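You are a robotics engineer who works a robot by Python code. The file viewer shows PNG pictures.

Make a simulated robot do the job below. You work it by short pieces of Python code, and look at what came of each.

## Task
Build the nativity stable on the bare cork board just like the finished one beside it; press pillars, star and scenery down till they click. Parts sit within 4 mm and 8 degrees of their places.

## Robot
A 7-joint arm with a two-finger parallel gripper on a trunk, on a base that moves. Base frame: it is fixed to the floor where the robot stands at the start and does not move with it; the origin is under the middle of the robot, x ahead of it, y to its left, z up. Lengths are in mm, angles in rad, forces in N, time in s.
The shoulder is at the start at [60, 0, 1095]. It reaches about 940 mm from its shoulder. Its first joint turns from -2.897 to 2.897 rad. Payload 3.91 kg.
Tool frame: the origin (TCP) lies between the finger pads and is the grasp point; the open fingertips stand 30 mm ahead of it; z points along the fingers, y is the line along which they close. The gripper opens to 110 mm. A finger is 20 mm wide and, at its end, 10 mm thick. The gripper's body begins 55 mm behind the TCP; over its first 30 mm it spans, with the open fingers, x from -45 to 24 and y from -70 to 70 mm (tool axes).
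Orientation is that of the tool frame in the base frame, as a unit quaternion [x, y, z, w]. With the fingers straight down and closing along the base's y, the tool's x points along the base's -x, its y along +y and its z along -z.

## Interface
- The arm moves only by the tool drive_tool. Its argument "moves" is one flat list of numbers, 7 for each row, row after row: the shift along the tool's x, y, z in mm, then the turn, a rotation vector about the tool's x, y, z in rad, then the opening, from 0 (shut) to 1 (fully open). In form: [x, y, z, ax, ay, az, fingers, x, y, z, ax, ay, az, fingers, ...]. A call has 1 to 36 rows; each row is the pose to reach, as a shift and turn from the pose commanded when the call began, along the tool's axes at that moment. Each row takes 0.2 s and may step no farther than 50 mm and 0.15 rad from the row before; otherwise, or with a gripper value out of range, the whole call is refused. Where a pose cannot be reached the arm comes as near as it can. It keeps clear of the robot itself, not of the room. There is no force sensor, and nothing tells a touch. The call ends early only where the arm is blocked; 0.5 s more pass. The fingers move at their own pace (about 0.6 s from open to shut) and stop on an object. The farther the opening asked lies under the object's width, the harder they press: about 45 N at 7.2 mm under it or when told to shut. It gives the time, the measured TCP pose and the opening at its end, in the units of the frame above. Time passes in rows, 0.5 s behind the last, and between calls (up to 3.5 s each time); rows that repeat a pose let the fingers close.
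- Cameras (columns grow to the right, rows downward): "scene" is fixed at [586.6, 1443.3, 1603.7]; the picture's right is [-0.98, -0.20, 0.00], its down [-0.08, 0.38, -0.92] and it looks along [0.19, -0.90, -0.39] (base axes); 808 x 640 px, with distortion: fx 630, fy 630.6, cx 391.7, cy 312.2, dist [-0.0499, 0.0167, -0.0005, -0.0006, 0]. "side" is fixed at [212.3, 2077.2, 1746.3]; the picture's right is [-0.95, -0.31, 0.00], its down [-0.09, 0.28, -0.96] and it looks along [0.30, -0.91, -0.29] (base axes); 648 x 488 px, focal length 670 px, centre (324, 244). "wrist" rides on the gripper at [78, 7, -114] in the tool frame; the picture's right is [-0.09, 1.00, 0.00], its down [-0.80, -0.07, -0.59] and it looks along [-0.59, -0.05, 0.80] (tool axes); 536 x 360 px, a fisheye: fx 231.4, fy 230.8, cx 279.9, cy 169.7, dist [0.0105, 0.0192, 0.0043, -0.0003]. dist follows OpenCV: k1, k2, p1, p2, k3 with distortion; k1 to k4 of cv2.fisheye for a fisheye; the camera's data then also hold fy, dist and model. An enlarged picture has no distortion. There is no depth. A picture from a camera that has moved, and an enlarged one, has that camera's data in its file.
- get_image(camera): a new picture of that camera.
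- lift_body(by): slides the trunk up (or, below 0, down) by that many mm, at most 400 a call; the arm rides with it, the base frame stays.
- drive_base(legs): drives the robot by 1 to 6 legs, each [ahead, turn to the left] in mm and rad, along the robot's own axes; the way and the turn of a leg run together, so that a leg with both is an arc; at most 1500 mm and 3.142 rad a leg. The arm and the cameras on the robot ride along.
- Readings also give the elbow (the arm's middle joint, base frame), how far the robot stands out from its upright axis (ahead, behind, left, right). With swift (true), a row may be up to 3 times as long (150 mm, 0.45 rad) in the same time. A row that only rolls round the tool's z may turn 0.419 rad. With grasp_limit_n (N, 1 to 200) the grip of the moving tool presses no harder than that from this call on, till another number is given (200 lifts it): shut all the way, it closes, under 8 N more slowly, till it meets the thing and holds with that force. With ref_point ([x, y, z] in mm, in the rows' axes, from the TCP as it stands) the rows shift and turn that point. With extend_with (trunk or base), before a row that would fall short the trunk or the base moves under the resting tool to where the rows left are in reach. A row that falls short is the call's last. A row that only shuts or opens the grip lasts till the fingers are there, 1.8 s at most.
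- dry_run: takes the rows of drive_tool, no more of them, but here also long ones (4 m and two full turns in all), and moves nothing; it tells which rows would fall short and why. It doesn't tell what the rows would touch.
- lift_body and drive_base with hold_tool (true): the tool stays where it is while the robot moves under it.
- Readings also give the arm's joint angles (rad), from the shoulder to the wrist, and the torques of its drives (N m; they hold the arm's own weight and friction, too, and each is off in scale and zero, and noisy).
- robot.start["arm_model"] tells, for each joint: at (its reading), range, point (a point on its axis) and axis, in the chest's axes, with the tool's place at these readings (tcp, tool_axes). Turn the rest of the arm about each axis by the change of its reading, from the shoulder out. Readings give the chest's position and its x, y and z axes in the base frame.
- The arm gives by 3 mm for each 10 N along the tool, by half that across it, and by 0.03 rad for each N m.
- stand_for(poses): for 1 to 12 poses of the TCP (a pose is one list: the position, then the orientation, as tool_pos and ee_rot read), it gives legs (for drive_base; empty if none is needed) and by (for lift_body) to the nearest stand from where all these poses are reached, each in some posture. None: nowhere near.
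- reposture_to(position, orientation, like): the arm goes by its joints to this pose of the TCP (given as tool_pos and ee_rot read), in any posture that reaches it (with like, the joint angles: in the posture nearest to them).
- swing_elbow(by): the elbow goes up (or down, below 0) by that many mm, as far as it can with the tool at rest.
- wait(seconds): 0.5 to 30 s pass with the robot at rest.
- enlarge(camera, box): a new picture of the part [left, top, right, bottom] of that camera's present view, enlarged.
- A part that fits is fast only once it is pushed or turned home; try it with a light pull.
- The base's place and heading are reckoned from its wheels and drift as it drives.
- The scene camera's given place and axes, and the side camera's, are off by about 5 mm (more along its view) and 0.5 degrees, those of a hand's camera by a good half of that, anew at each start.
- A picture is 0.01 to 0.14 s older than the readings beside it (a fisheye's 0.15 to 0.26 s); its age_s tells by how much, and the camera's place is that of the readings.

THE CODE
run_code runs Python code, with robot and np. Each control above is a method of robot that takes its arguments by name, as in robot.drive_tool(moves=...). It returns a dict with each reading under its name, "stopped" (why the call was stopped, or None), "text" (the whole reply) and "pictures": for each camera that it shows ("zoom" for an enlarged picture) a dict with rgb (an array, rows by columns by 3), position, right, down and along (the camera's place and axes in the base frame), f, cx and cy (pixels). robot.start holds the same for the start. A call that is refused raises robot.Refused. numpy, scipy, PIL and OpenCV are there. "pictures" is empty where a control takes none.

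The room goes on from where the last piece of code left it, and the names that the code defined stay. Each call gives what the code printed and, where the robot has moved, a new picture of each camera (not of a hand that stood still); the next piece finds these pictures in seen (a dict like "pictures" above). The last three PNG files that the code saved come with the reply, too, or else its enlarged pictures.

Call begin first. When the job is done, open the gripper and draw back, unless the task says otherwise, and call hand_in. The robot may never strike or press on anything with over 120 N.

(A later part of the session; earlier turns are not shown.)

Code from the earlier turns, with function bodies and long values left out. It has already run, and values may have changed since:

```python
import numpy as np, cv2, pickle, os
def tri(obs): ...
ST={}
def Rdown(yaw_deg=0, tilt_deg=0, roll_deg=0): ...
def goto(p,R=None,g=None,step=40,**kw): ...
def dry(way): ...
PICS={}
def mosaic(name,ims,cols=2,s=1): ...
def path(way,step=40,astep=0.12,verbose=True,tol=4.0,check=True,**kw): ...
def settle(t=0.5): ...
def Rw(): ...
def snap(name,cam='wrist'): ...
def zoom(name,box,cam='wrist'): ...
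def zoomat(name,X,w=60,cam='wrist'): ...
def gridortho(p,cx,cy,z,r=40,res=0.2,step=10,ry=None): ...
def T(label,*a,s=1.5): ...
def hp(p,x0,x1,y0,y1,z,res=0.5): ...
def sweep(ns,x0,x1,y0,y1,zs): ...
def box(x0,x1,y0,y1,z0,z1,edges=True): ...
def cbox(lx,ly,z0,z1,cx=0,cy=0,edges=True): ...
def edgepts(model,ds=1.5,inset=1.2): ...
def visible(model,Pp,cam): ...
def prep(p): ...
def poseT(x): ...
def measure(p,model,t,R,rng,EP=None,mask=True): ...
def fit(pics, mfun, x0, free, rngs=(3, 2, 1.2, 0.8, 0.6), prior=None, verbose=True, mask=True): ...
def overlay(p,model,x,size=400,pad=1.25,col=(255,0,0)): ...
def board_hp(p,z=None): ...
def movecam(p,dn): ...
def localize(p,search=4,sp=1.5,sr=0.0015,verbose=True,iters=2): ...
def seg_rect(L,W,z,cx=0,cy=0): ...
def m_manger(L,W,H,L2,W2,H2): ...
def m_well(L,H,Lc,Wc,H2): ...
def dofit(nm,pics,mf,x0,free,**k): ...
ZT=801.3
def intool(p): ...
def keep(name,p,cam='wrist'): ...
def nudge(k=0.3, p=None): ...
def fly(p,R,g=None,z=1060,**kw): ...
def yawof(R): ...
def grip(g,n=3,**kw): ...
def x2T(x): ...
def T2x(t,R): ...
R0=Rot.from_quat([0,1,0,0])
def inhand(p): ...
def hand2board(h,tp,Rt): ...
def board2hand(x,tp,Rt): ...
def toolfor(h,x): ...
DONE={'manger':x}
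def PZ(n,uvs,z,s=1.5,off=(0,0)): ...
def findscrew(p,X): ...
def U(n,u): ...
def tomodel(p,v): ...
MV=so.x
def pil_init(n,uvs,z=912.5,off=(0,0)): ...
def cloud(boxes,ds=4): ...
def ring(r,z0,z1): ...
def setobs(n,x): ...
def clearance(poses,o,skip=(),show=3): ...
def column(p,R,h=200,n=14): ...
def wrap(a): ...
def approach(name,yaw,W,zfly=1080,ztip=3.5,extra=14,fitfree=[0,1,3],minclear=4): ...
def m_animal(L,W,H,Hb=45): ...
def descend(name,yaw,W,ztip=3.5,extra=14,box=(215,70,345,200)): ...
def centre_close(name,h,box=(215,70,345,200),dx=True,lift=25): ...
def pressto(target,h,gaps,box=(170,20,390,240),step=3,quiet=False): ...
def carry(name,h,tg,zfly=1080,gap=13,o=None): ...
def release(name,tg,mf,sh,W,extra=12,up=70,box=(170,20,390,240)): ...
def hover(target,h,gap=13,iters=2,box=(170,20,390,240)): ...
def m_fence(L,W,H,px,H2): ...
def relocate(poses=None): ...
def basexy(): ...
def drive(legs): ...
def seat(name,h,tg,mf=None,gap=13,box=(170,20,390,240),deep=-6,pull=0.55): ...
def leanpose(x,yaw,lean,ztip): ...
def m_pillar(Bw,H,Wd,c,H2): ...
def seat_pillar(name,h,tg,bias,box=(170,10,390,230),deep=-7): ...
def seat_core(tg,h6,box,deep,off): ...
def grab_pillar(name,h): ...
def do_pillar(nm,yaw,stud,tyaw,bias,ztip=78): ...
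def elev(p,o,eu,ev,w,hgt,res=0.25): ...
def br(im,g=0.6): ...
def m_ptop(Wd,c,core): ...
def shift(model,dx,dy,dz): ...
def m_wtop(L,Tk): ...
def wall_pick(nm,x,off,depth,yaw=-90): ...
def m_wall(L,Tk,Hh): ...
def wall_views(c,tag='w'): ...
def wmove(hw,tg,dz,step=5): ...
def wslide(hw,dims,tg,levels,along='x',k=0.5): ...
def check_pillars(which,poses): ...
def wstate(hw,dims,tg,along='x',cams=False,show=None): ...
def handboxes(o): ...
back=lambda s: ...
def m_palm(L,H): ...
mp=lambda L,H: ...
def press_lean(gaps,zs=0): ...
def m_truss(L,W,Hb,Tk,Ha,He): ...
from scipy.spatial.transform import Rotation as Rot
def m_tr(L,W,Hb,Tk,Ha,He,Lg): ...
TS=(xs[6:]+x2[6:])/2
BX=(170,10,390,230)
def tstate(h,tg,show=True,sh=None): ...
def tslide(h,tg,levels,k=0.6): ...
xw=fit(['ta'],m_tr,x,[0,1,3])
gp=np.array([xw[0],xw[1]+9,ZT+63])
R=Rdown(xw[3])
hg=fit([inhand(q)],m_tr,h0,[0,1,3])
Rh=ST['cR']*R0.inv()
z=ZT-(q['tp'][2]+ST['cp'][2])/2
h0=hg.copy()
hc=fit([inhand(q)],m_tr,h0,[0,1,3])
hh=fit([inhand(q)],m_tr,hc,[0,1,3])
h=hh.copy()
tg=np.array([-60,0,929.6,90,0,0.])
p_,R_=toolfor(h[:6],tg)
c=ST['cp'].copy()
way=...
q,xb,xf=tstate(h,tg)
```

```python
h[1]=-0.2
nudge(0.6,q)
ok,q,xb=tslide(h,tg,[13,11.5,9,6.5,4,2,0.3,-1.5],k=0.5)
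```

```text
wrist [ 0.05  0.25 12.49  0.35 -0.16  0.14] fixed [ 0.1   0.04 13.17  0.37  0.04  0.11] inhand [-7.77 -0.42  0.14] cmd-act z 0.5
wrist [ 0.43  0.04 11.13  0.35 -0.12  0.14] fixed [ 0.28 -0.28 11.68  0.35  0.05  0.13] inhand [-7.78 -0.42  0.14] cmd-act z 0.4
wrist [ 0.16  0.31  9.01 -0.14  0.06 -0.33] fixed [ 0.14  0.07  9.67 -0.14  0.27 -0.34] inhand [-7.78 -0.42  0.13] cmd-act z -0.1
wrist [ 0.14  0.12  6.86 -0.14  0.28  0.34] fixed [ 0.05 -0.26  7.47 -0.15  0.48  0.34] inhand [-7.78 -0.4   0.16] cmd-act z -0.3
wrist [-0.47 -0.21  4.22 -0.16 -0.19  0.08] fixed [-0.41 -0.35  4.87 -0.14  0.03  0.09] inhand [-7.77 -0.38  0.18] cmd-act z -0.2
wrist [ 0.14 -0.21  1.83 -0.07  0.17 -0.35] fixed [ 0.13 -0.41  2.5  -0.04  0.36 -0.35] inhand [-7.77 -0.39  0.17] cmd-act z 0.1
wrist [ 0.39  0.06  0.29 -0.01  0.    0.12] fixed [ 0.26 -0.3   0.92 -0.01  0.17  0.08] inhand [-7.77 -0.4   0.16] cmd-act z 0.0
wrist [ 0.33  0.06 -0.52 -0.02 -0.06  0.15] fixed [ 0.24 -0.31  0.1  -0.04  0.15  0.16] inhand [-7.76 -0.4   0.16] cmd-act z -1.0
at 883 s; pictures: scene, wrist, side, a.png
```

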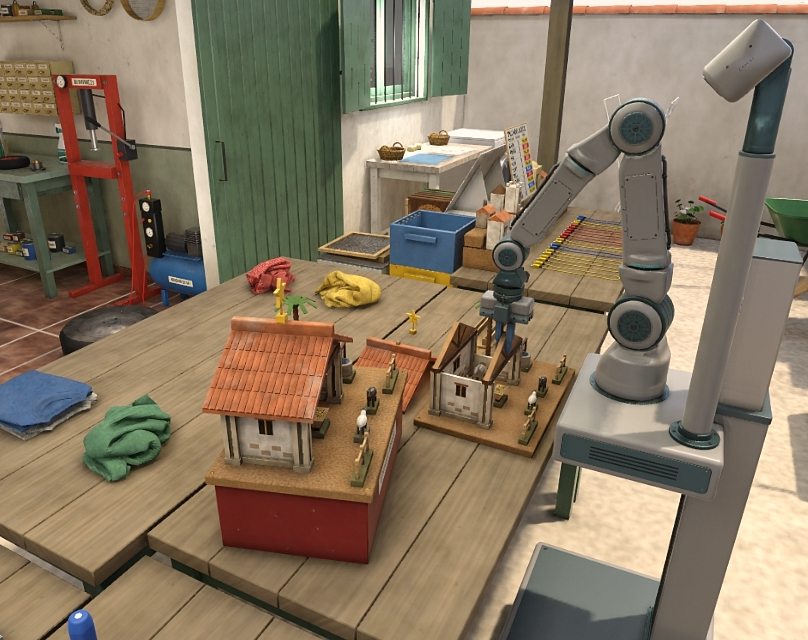

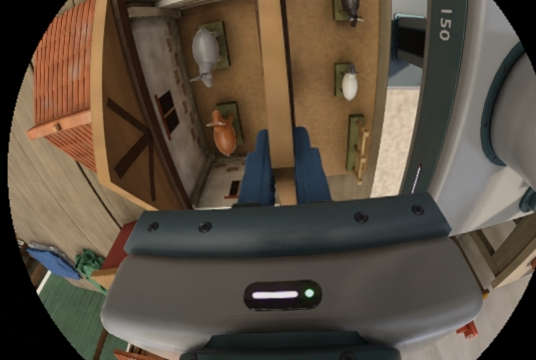

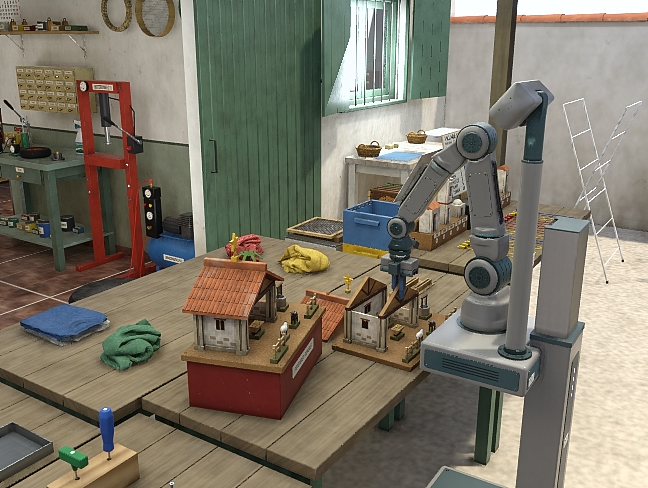

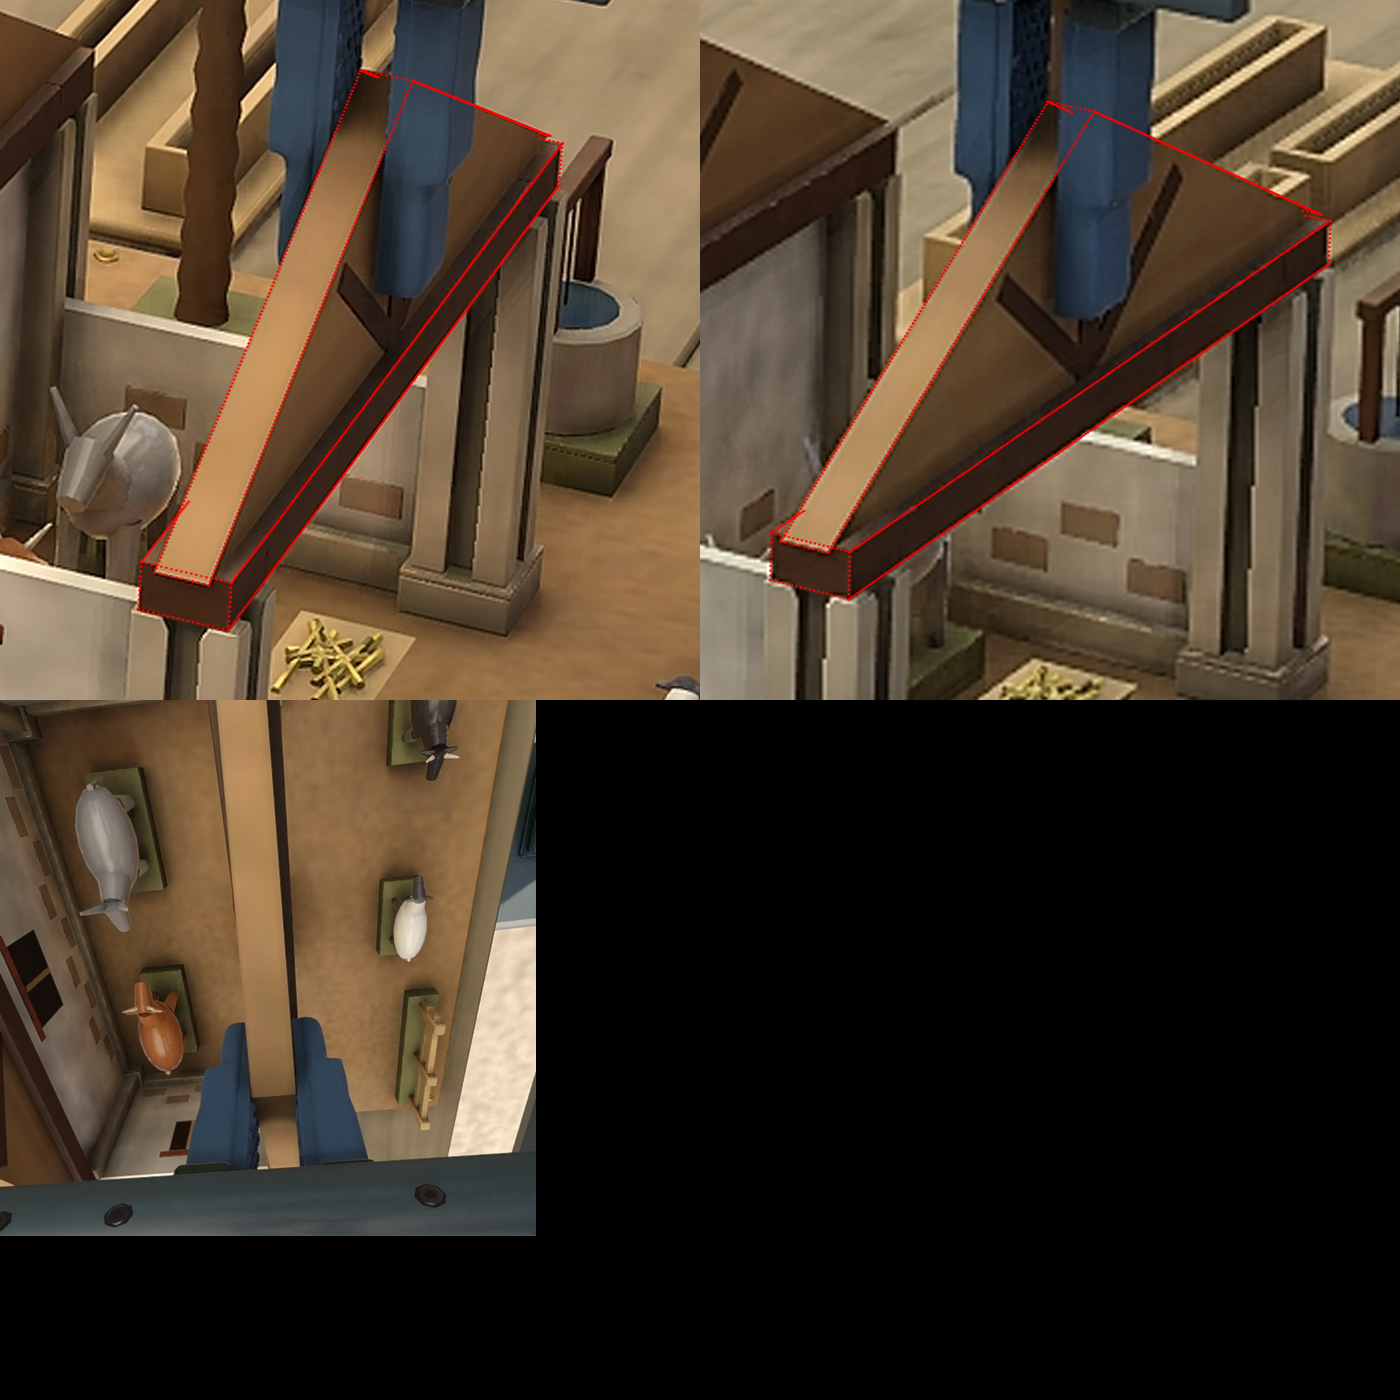

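```python
c=ST['cp'].copy()
goto(c+[0,0,-2.6],tol=None,check=False,verbose=False);q,xb,xf=tstate(h,tg,show=False)
goto(c+[0,0,0.5],tol=None,check=False,verbose=False);q,xb,xf=tstate(h,tg,show=False)
grip(32/110,3,tol=None,verbose=False)
goto(ST['cp']+[0,0,85],step=20,verbose=False);settle();zoom('pl',[160,0,400,240]);q=localize('pl');nudge(1.0,q)
zoomat('ths',tg[:3]+[0,0,25],62,'scene');zoomat('thd',tg[:3]+[0,0,25],62,'side')
x=fit([q,PICS['ths'],PICS['thd']],m_tr,[*tg,*TS],[0,1,2,3,4,5],rngs=(1.5,1,0.7,0.5));DONE['truss2']=x;setobs('truss2',x)
mosaic('a',[overlay(PICS['ths'],m_tr,x,600,1.25),overlay(PICS['thd'],m_tr,x,600,1.25),overlay(q,m_tr,x,600,1.1)],2,1)
```

```text
wrist [ 0.39  0.13 -0.58 -0.02 -0.08  0.12] fixed [ 0.31 -0.28  0.08 -0.01  0.12  0.16] inhand [-7.75 -0.39  0.17] cmd-act z -3.5
wrist [-0.04  0.06 -0.54 -0.05 -0.05  0.11] fixed [-0.17 -0.44  0.07 -0.06  0.15  0.16] inhand [-7.76 -0.39  0.18] cmd-act z -0.4
loc n 206 d [ 1.35 -0.4   0.61] [-0.02 -0.02  0.07] med px 0.08
fit [-59.94  -1.   929.47  89.95   0.02   0.13 245.49  19.98  11.41  11.99  77.19  11.32 251.37] n [662, 675, 674] med 0.14
at 888 s; pictures: scene, wrist, side, a.png
```

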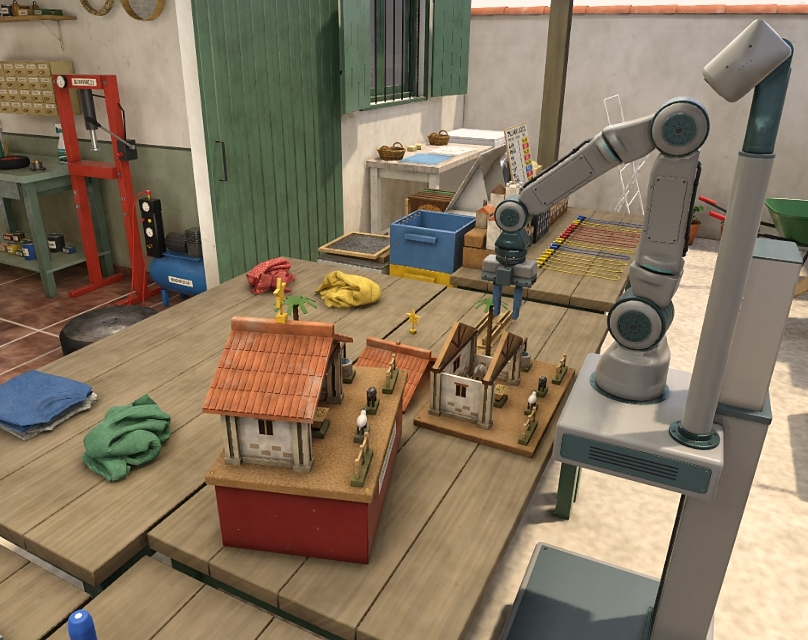

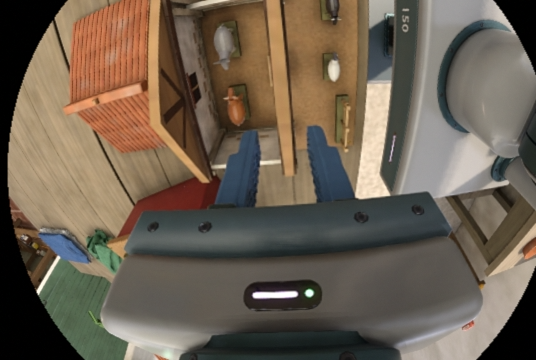

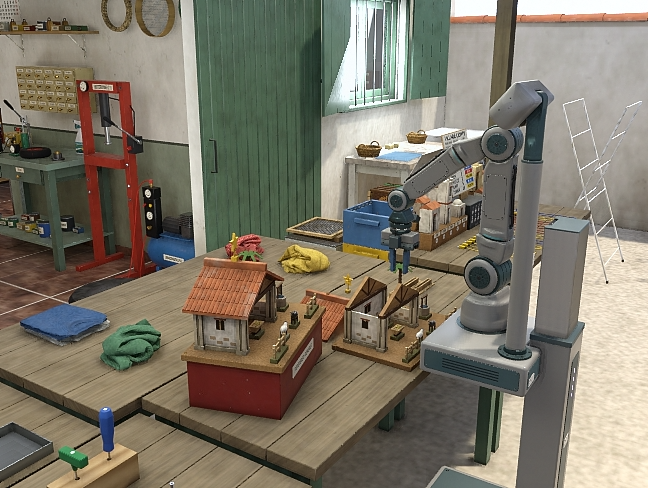

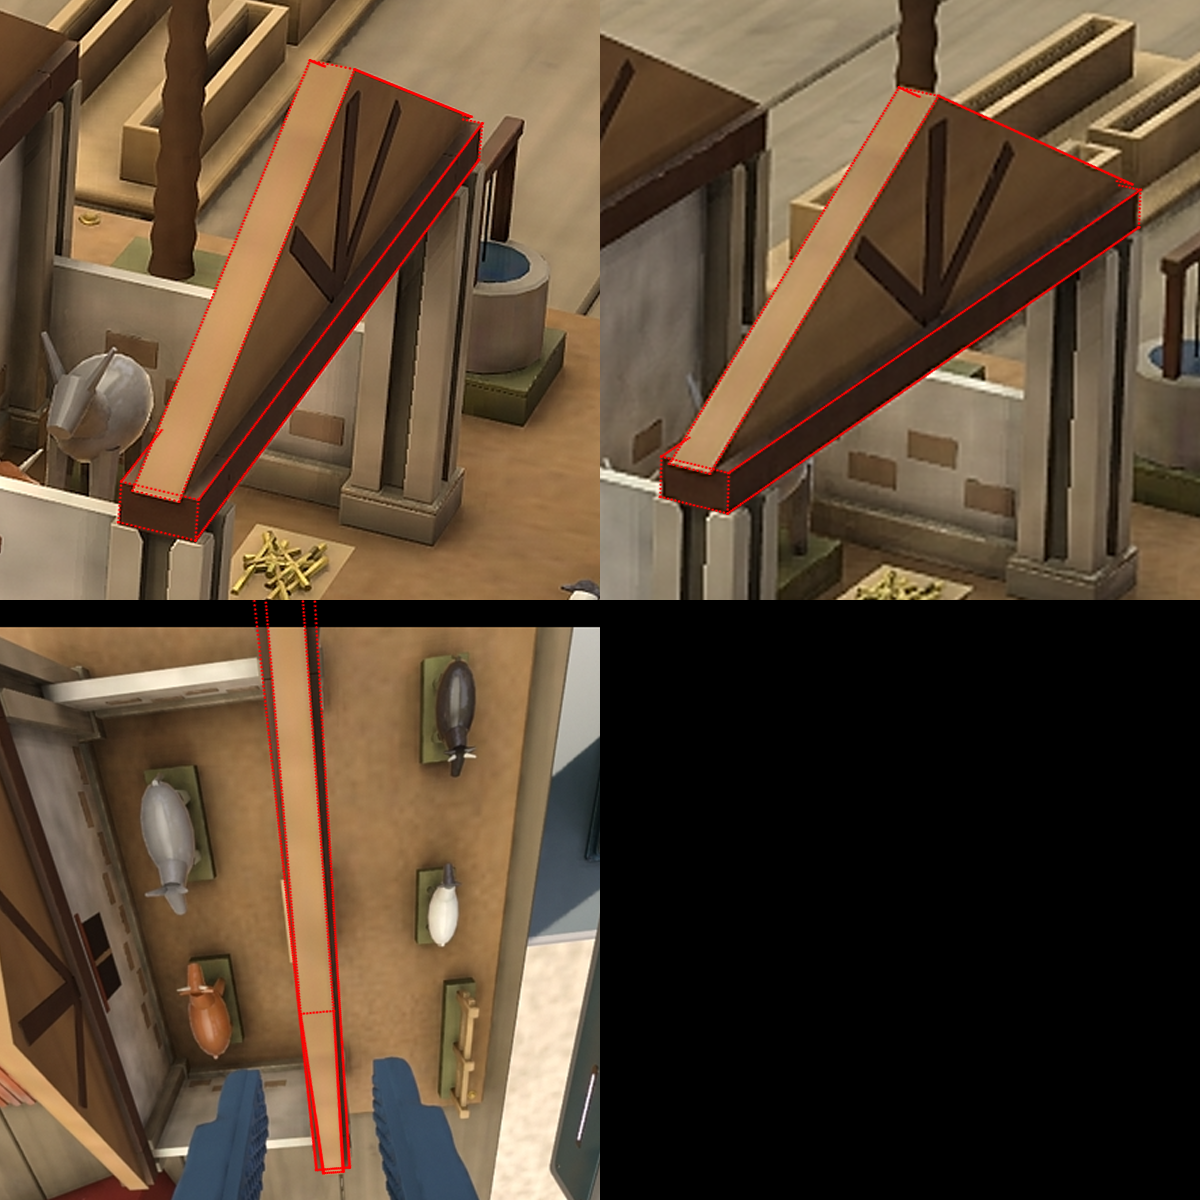

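```python
path([([-55,8,1110],Rdown(90),0.5),([120,-18,1110],Rdown(45),1),([250,-18,1100],Rdown(0),1)],tol=8);settle()
zoom('r0',[140,0,420,215]);zoom('lc',[140,0,420,215]);q=localize('lc');
path([([270,-18,1020],Rdown(0),1)],tol=8);settle();zoom('r1',[120,0,440,215])
path([([225,-18,1040],Rdown(0),1),([225,0,1040],Rdown(90),1)],tol=8);settle();zoom('r2',[120,0,440,215])
path([([225,-18,1150],Rdown(90),1)],tol=8);settle();zoom('r3',[140,0,420,215])
zoomat('rs',[225,-18,860],70,'scene');zoomat('rd',[225,-18,860],65,'side')
zoomat('ms',[MV[0],MV[1],1150],100,'scene');zoomat('md',[MV[0],MV[1],1150],75,'side')
mosaic('a',['r0','r1','r2','r3'],2,1);mosaic('b',['rs','rd','ms','md'],2,1)
```

```text
t 891.1 p [ 249.39   -16.324 1098.707] err [-0.61   1.676 -1.293] rerr(deg) [0.21 0.14 0.19] open 109.9 q [0.045, 0.606, 0.019, 1.309, -0.009, 1.229, -0.014]
loc n 33 d [ 0.62 -0.26  0.77] [-0.01  0.   -0.01] med px 0.09
t 892.6 p [ 269.021  -15.371 1018.907] err [-0.979  2.629 -1.093] rerr(deg) [0.23 0.03 0.53] open 109.9 q [0.042, 0.733, 0.017, 1.321, -0.009, 1.091, -0.014]
t 896.6 p [ 225.119    1.047 1037.907] err [ 0.119  1.047 -2.093] rerr(deg) [-0.11  0.23  0.17] open 109.9 q [0.25, 0.621, 0.372, 1.51, -0.248, 1.059, -1.375]
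t 898.2 p [ 225.243  -17.047 1147.507] err [ 0.243  0.953 -2.493] rerr(deg) [ 0.07  0.09 -0.16] open 109.9 q [0.283, 0.532, 0.391, 1.33, -0.202, 1.319, -1.443]
at 899 s; pictures: scene, wrist, side, a.png, b.png
```

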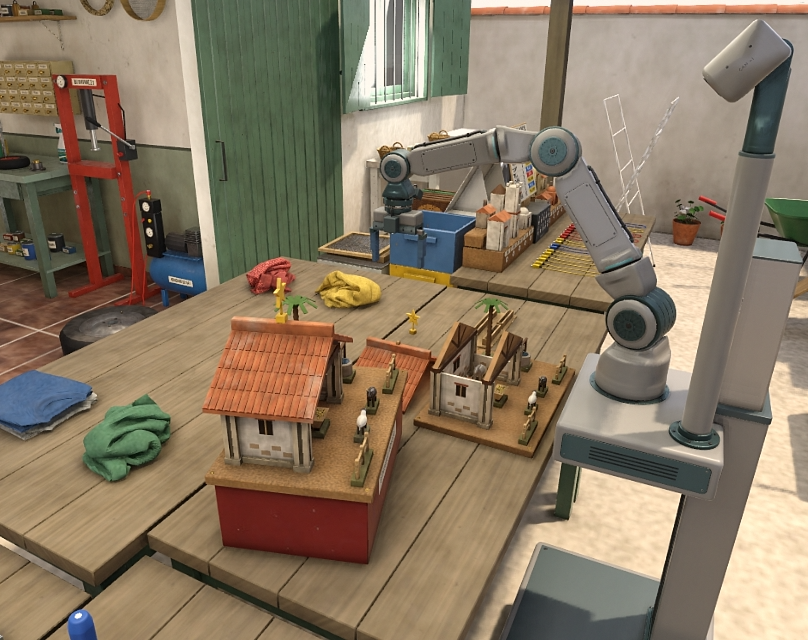

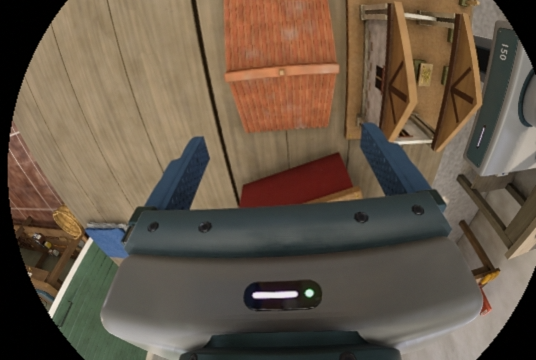

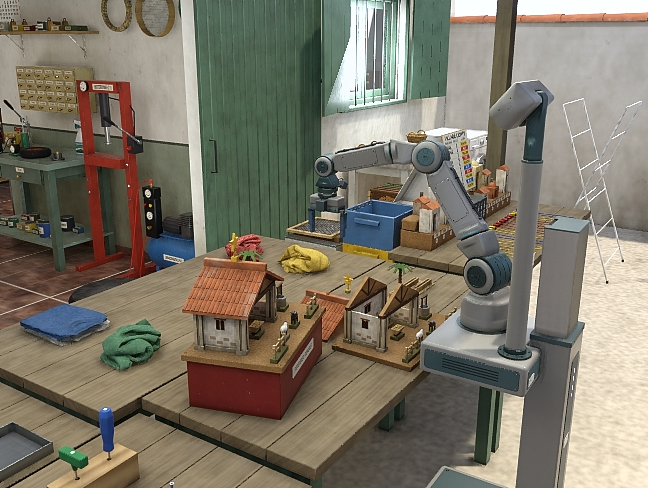

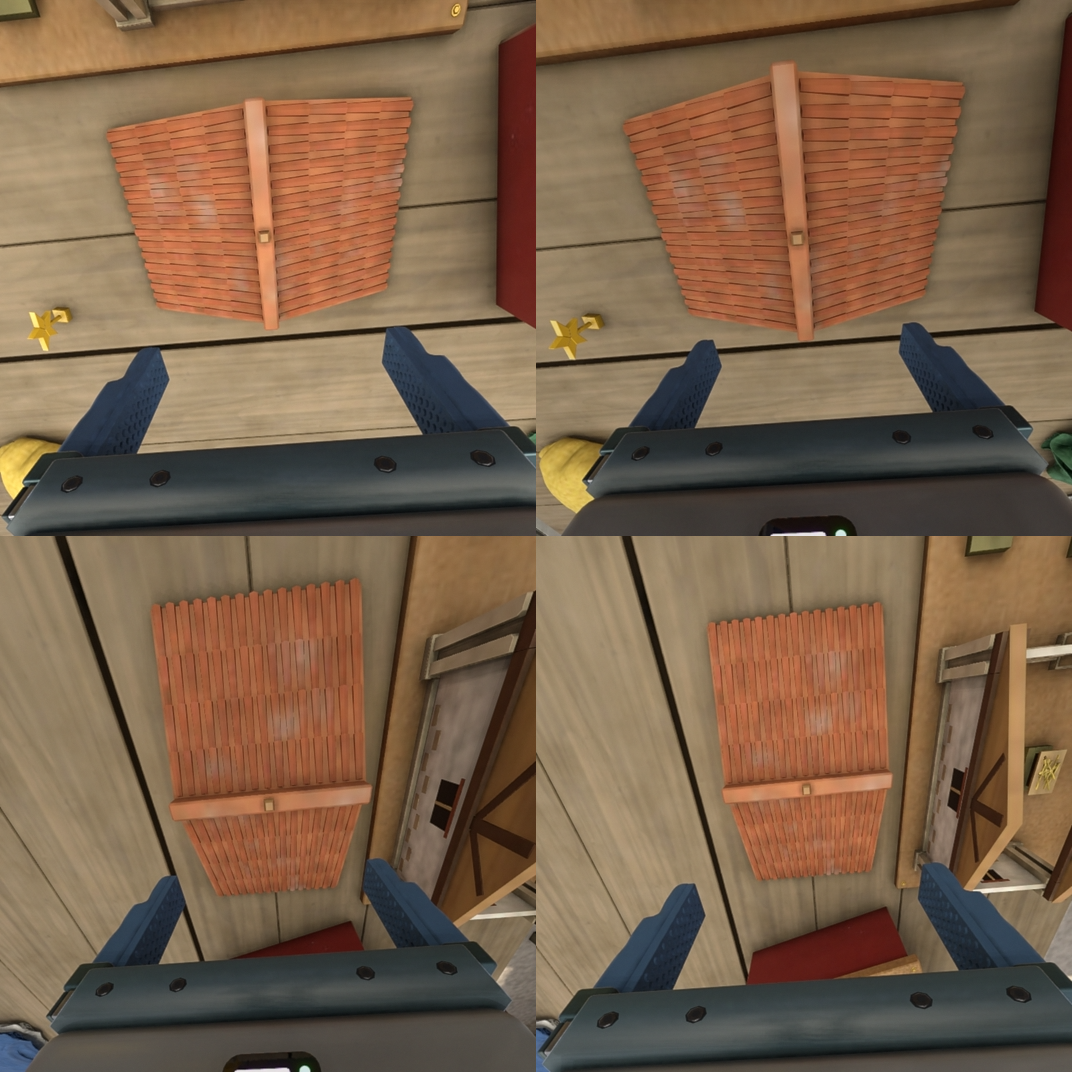

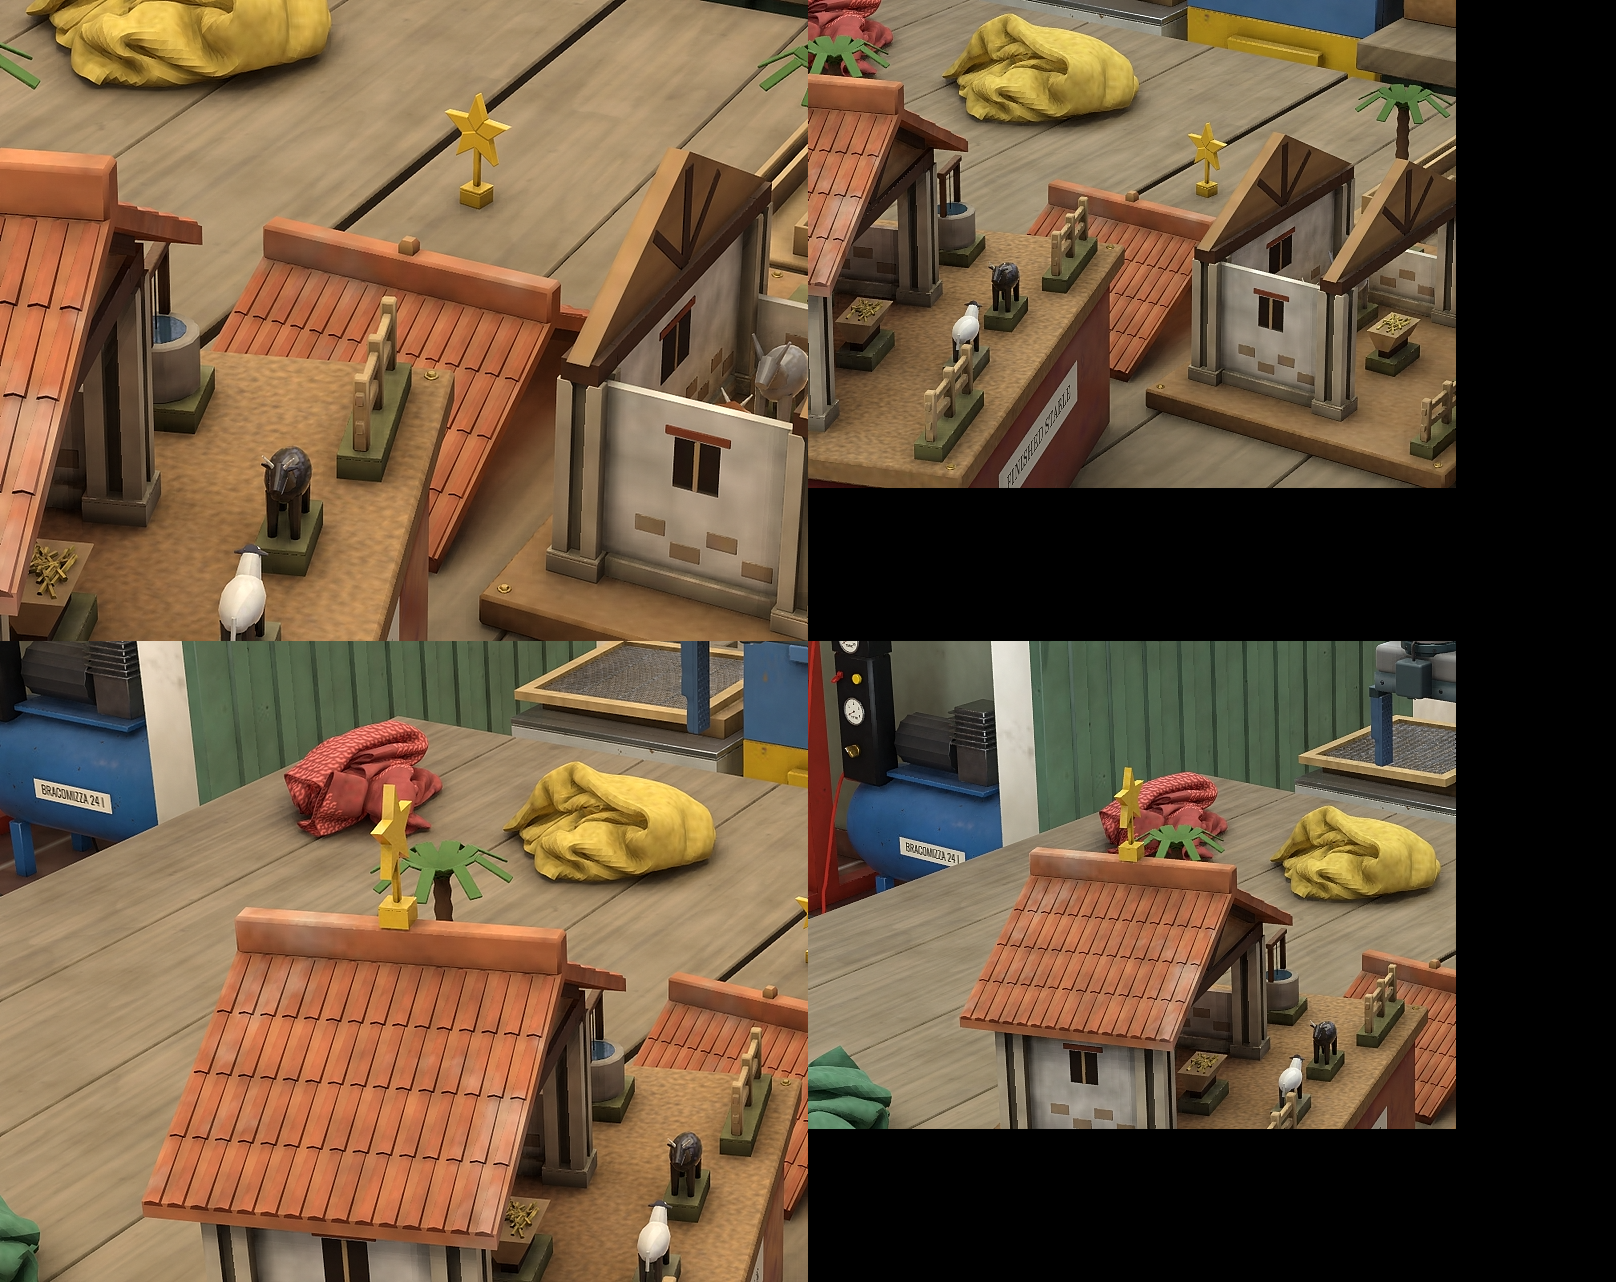

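```python
zoomat('rs2',[225,-18,895],48,'scene');zoomat('rd2',[225,-18,895],40,'side')
zoomat('ms2',[MV[0],MV[1],1190],62,'scene');zoomat('md2',[MV[0],MV[1],1190],48,'side')
mosaic('a',['rs2','rd2','ms2','md2'],2,1)
zoomat('ss',[311,-296,840],18,'scene');zoomat('sd',[311,-296,840],16,'side')
zoomat('mss',[MV[0],MV[1],1215],28,'scene');zoomat('msd',[MV[0],MV[1],1215],20,'side')
mosaic('b',['ss','sd','mss','msd'],2,1)
```

```text
at 899 s; pictures: a.png, b.png
```

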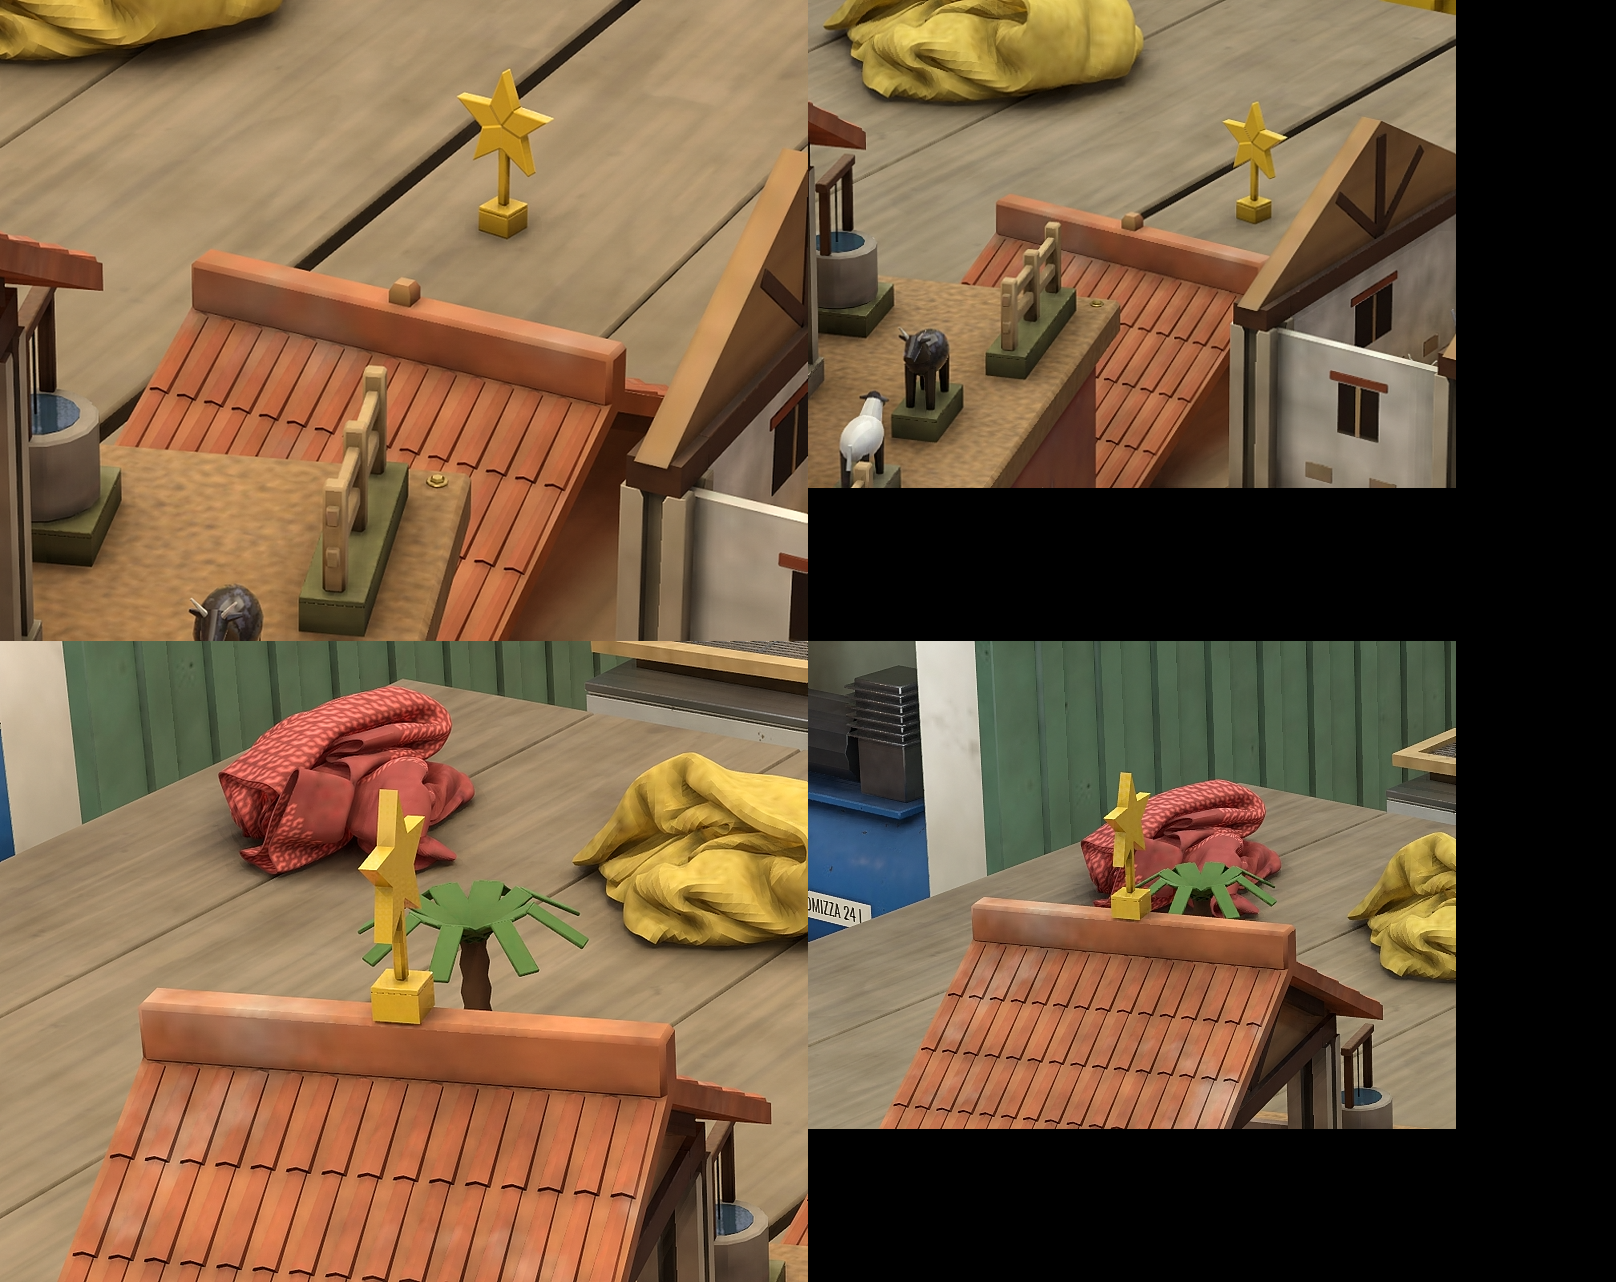

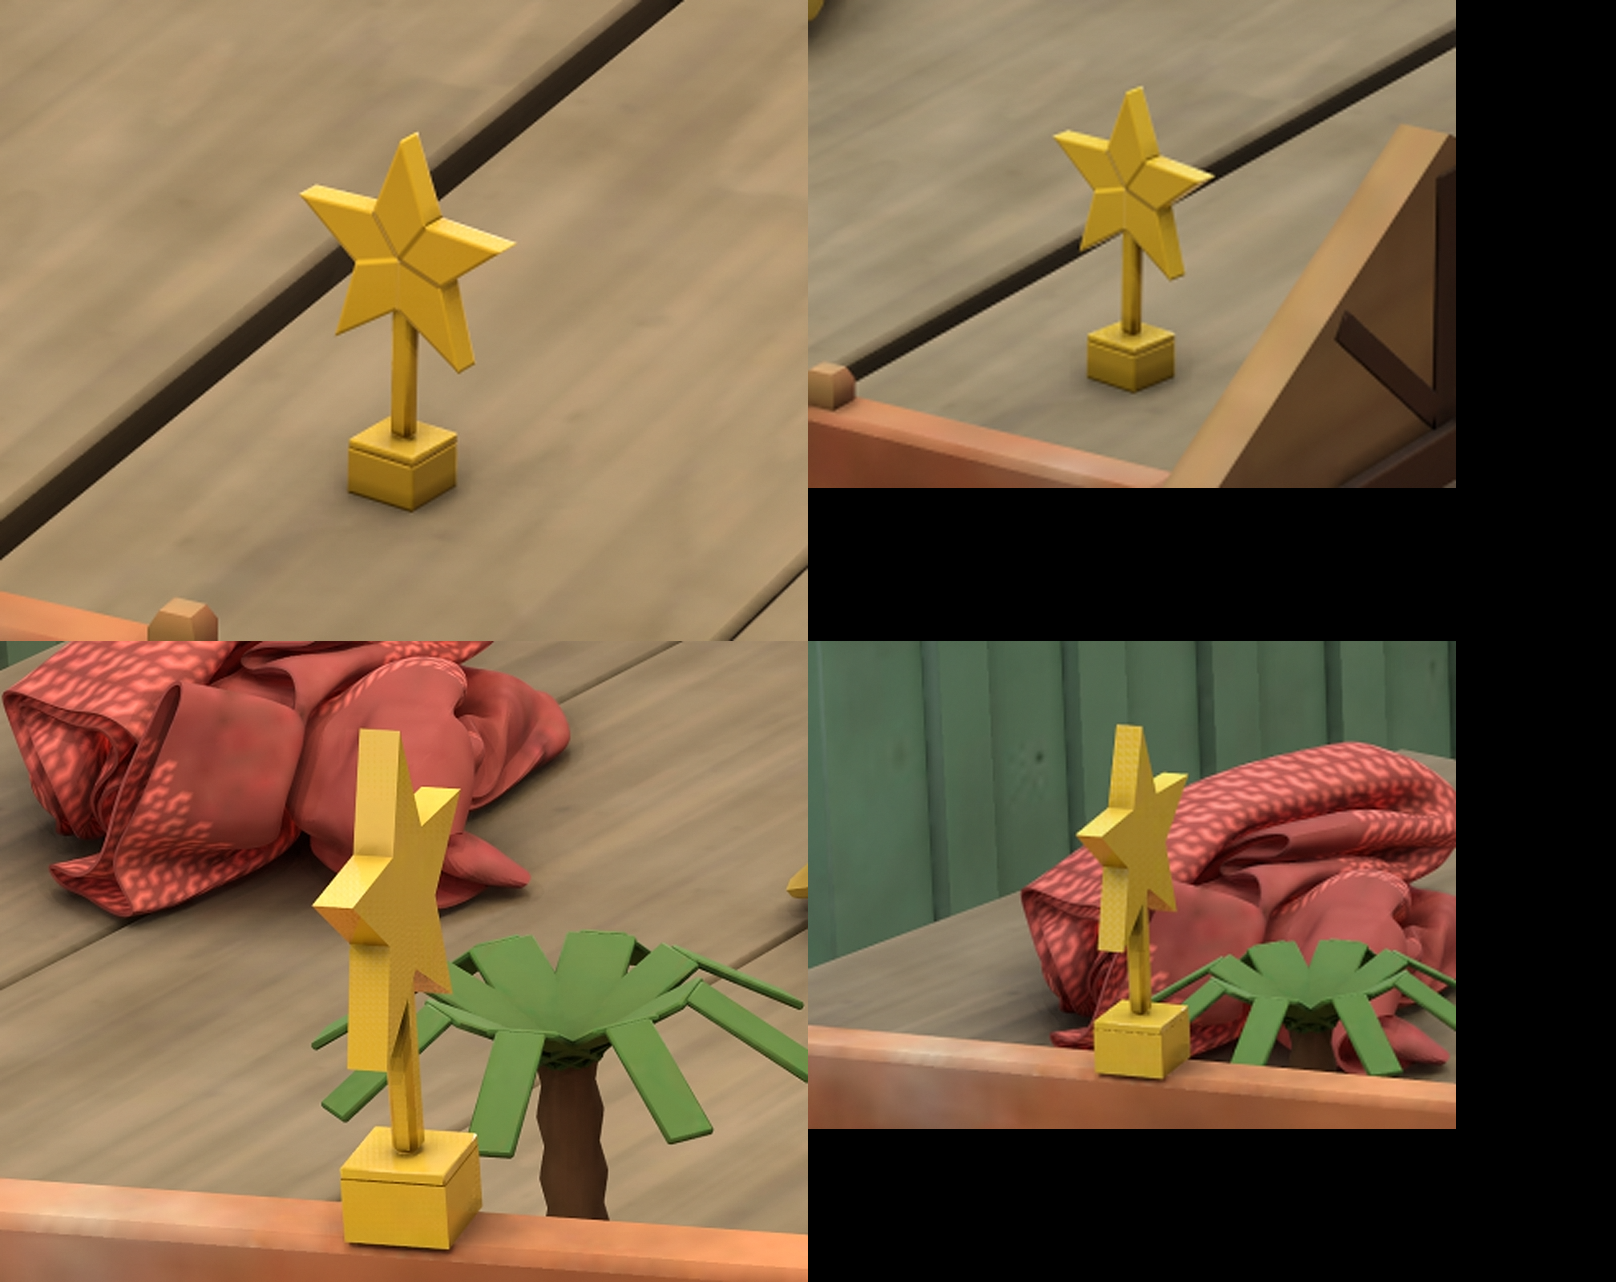

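```python
def m_ridge(L,W,c,Hs,sw,sh):
    m=[cbox(L,W,-Hs,-c),cbox(L-2*c,W-2*c,-c,0)]
    m+=[cbox(sw,sw,0,sh*0.55),cbox(sw*0.62,sw*0.62,sh*0.55,sh)]
    return m
P=tri([(PICS['r0'],(264,237)),(PICS['r1'],(797-536,239)),(PICS['r2'],(268,804-536)),(PICS['r3'],(806-536,789-536)),(PICS['rs2'],(404,281))]);print(P)
P0=P[0] if isinstance(P,tuple) else P
xr=fit(['r0','r1','r2','r3','rs2','rd2'],m_ridge,[P0[0],P0[1],P0[2]-8,0,0,0,180,16,2.5,20,9,8],[0,1,2,3,6,7,8,9,10,11])
mosaic('a',[overlay(PICS[k],m_ridge,xr,600,1.15) for k in ['r1','r2','rs2','rd2']],2,1)
```

```text
(array([223.806, -19.221, 911.166]), array([1.224, 1.149, 1.283, 0.978, 0.968]))
fit [223.76 -18.61 902.02  -0.23   0.     0.   178.82  15.83  -0.01  18.43   9.4   10.21] n [790, 771, 960, 898, 572, 542] med 0.23
at 899 s; pictures: a.png
```

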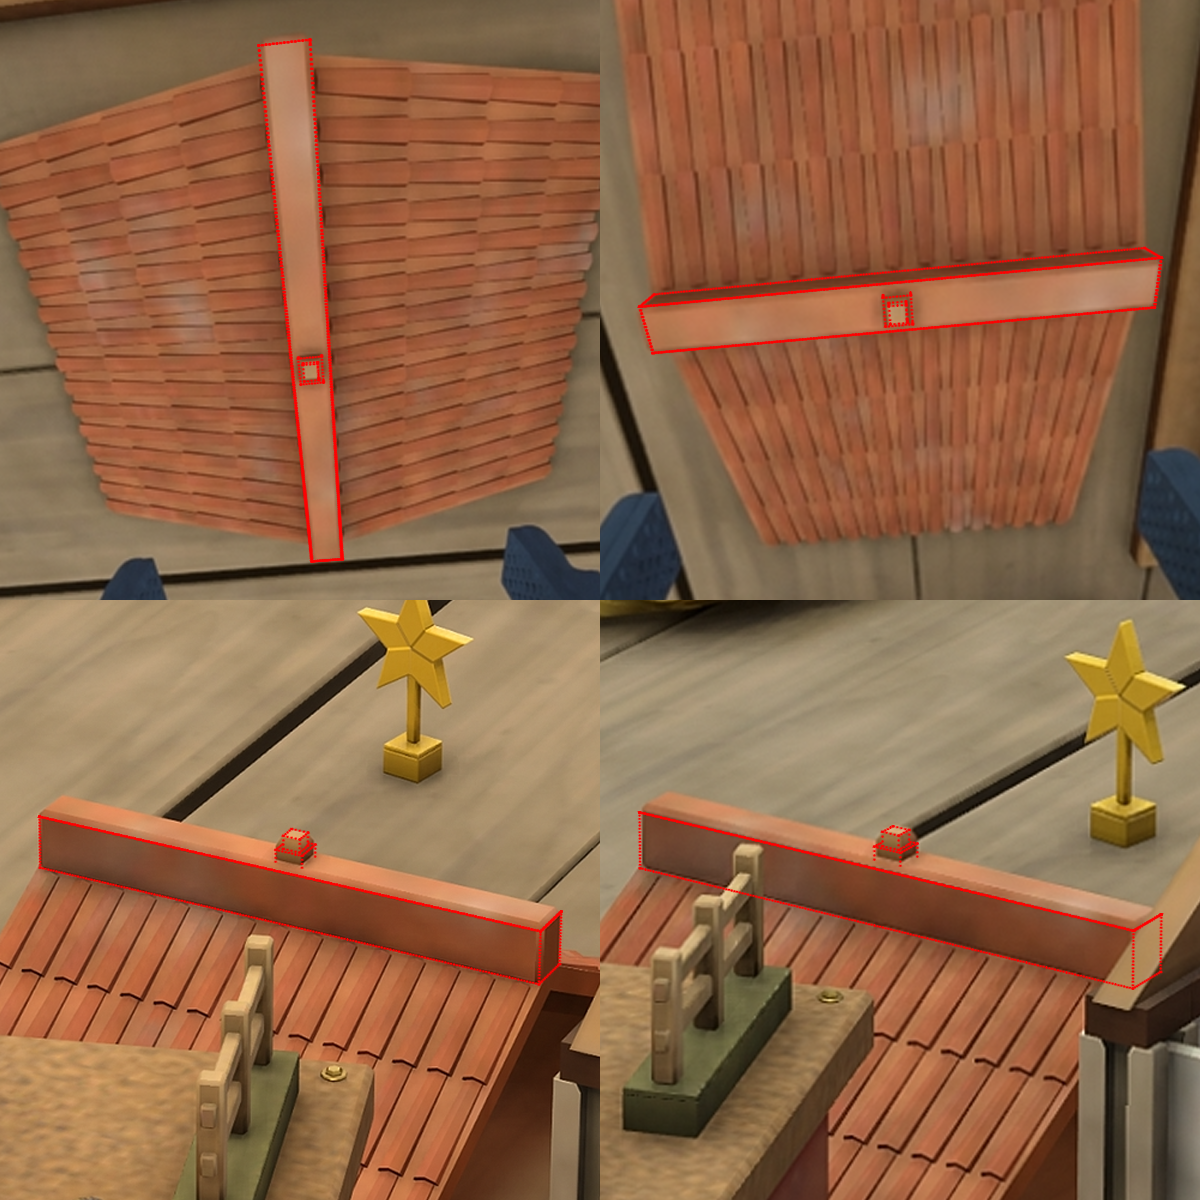

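```python
def m_ridge(L,W,c,Hs,sw,sh):
    m=[cbox(L,W,-Hs,-c,edges=False),cbox(L-2*c-0.2,W-2*c-0.2,-c,-0.1,edges=False)]
    for a in(1,-1):
        m+=[((-L/2+c,a*W/2,-c),(L/2-c,a*W/2,-c)),((-L/2+c,a*(W/2-c),0),(L/2-c,a*(W/2-c),0)),((-L/2+c,a*W/2,-Hs),(L/2-c,a*W/2,-Hs))]
        m+=[((a*L/2,-W/2+c,-c),(a*L/2,W/2-c,-c)),((a*(L/2-c),-W/2+c,0),(a*(L/2-c),W/2-c,0))]
        for b in(1,-1): m+=[((a*L/2,b*(W/2-c),-c),(a*L/2,b*(W/2-c),-Hs)),((a*(L/2-c),b*W/2,-c),(a*(L/2-c),b*W/2,-Hs))]
    m+=[cbox(sw,sw,0,sh*0.5),cbox(sw*0.58,sw*0.58,sh-0.05,sh)]
    return m
xr=fit(['r0','r1','r2','r3','rs2','rd2'],m_ridge,[223.8,-18.6,904,-0.23,0,0,180,16,2,20.4,9.4,8],[0,1,2,3,6,7,9,10,11],rngs=(1.2,0.8,0.6,0.4))
RS=xr[6:].copy()
Mm=[tomodel(PICS['ms2'],MV),tomodel(PICS['md2'],MV),PICS['Mm2a'],PICS['Mm3a']]
def m_ridge0(*a): return m_ridge(*a)[:-2]
xm=fit(Mm,m_ridge0,[0,0,1033,0,0,0,*RS],[0,1,2,3],rngs=(4,3,2,1.2,0.8,0.6))
xm2=fit(Mm[:2],m_ridge0,xm,[0,2,3],rngs=(2,1.2,0.8,0.6))
xm3=fit(Mm[2:],m_ridge0,xm,[0,1,2,3],rngs=(2,1.2,0.8,0.6))
mosaic('a',[overlay(PICS[k],m_ridge,xr,600,1.15) for k in ['r1','r2','rs2','rd2']],2,1)
mosaic('b',[overlay(k,m_ridge0,xm,600,1.15) for k in Mm],2,1)
```

```text
fit [223.92 -18.53 904.25  -0.22   0.     0.   180.59  16.19   2.    20.5   11.09   8.03] n [395, 412, 632, 545, 573, 539] med 0.22
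fit [   1.33    0.07 1033.93   -0.06    0.      0.    180.59   16.19    2.     20.5    11.09    8.03] n [367, 460, 523, 253] med 0.23
fit [   0.74    0.07 1034.27   -1.01    0.      0.    180.59   16.19    2.     20.5    11.09    8.03] n [243, 528] med 0.14
fit [   2.82    0.07 1033.94   -0.14    0.      0.    180.59   16.19    2.     20.5    11.09    8.03] n [534, 257] med 0.21
at 899 s; pictures: a.png, b.png
```

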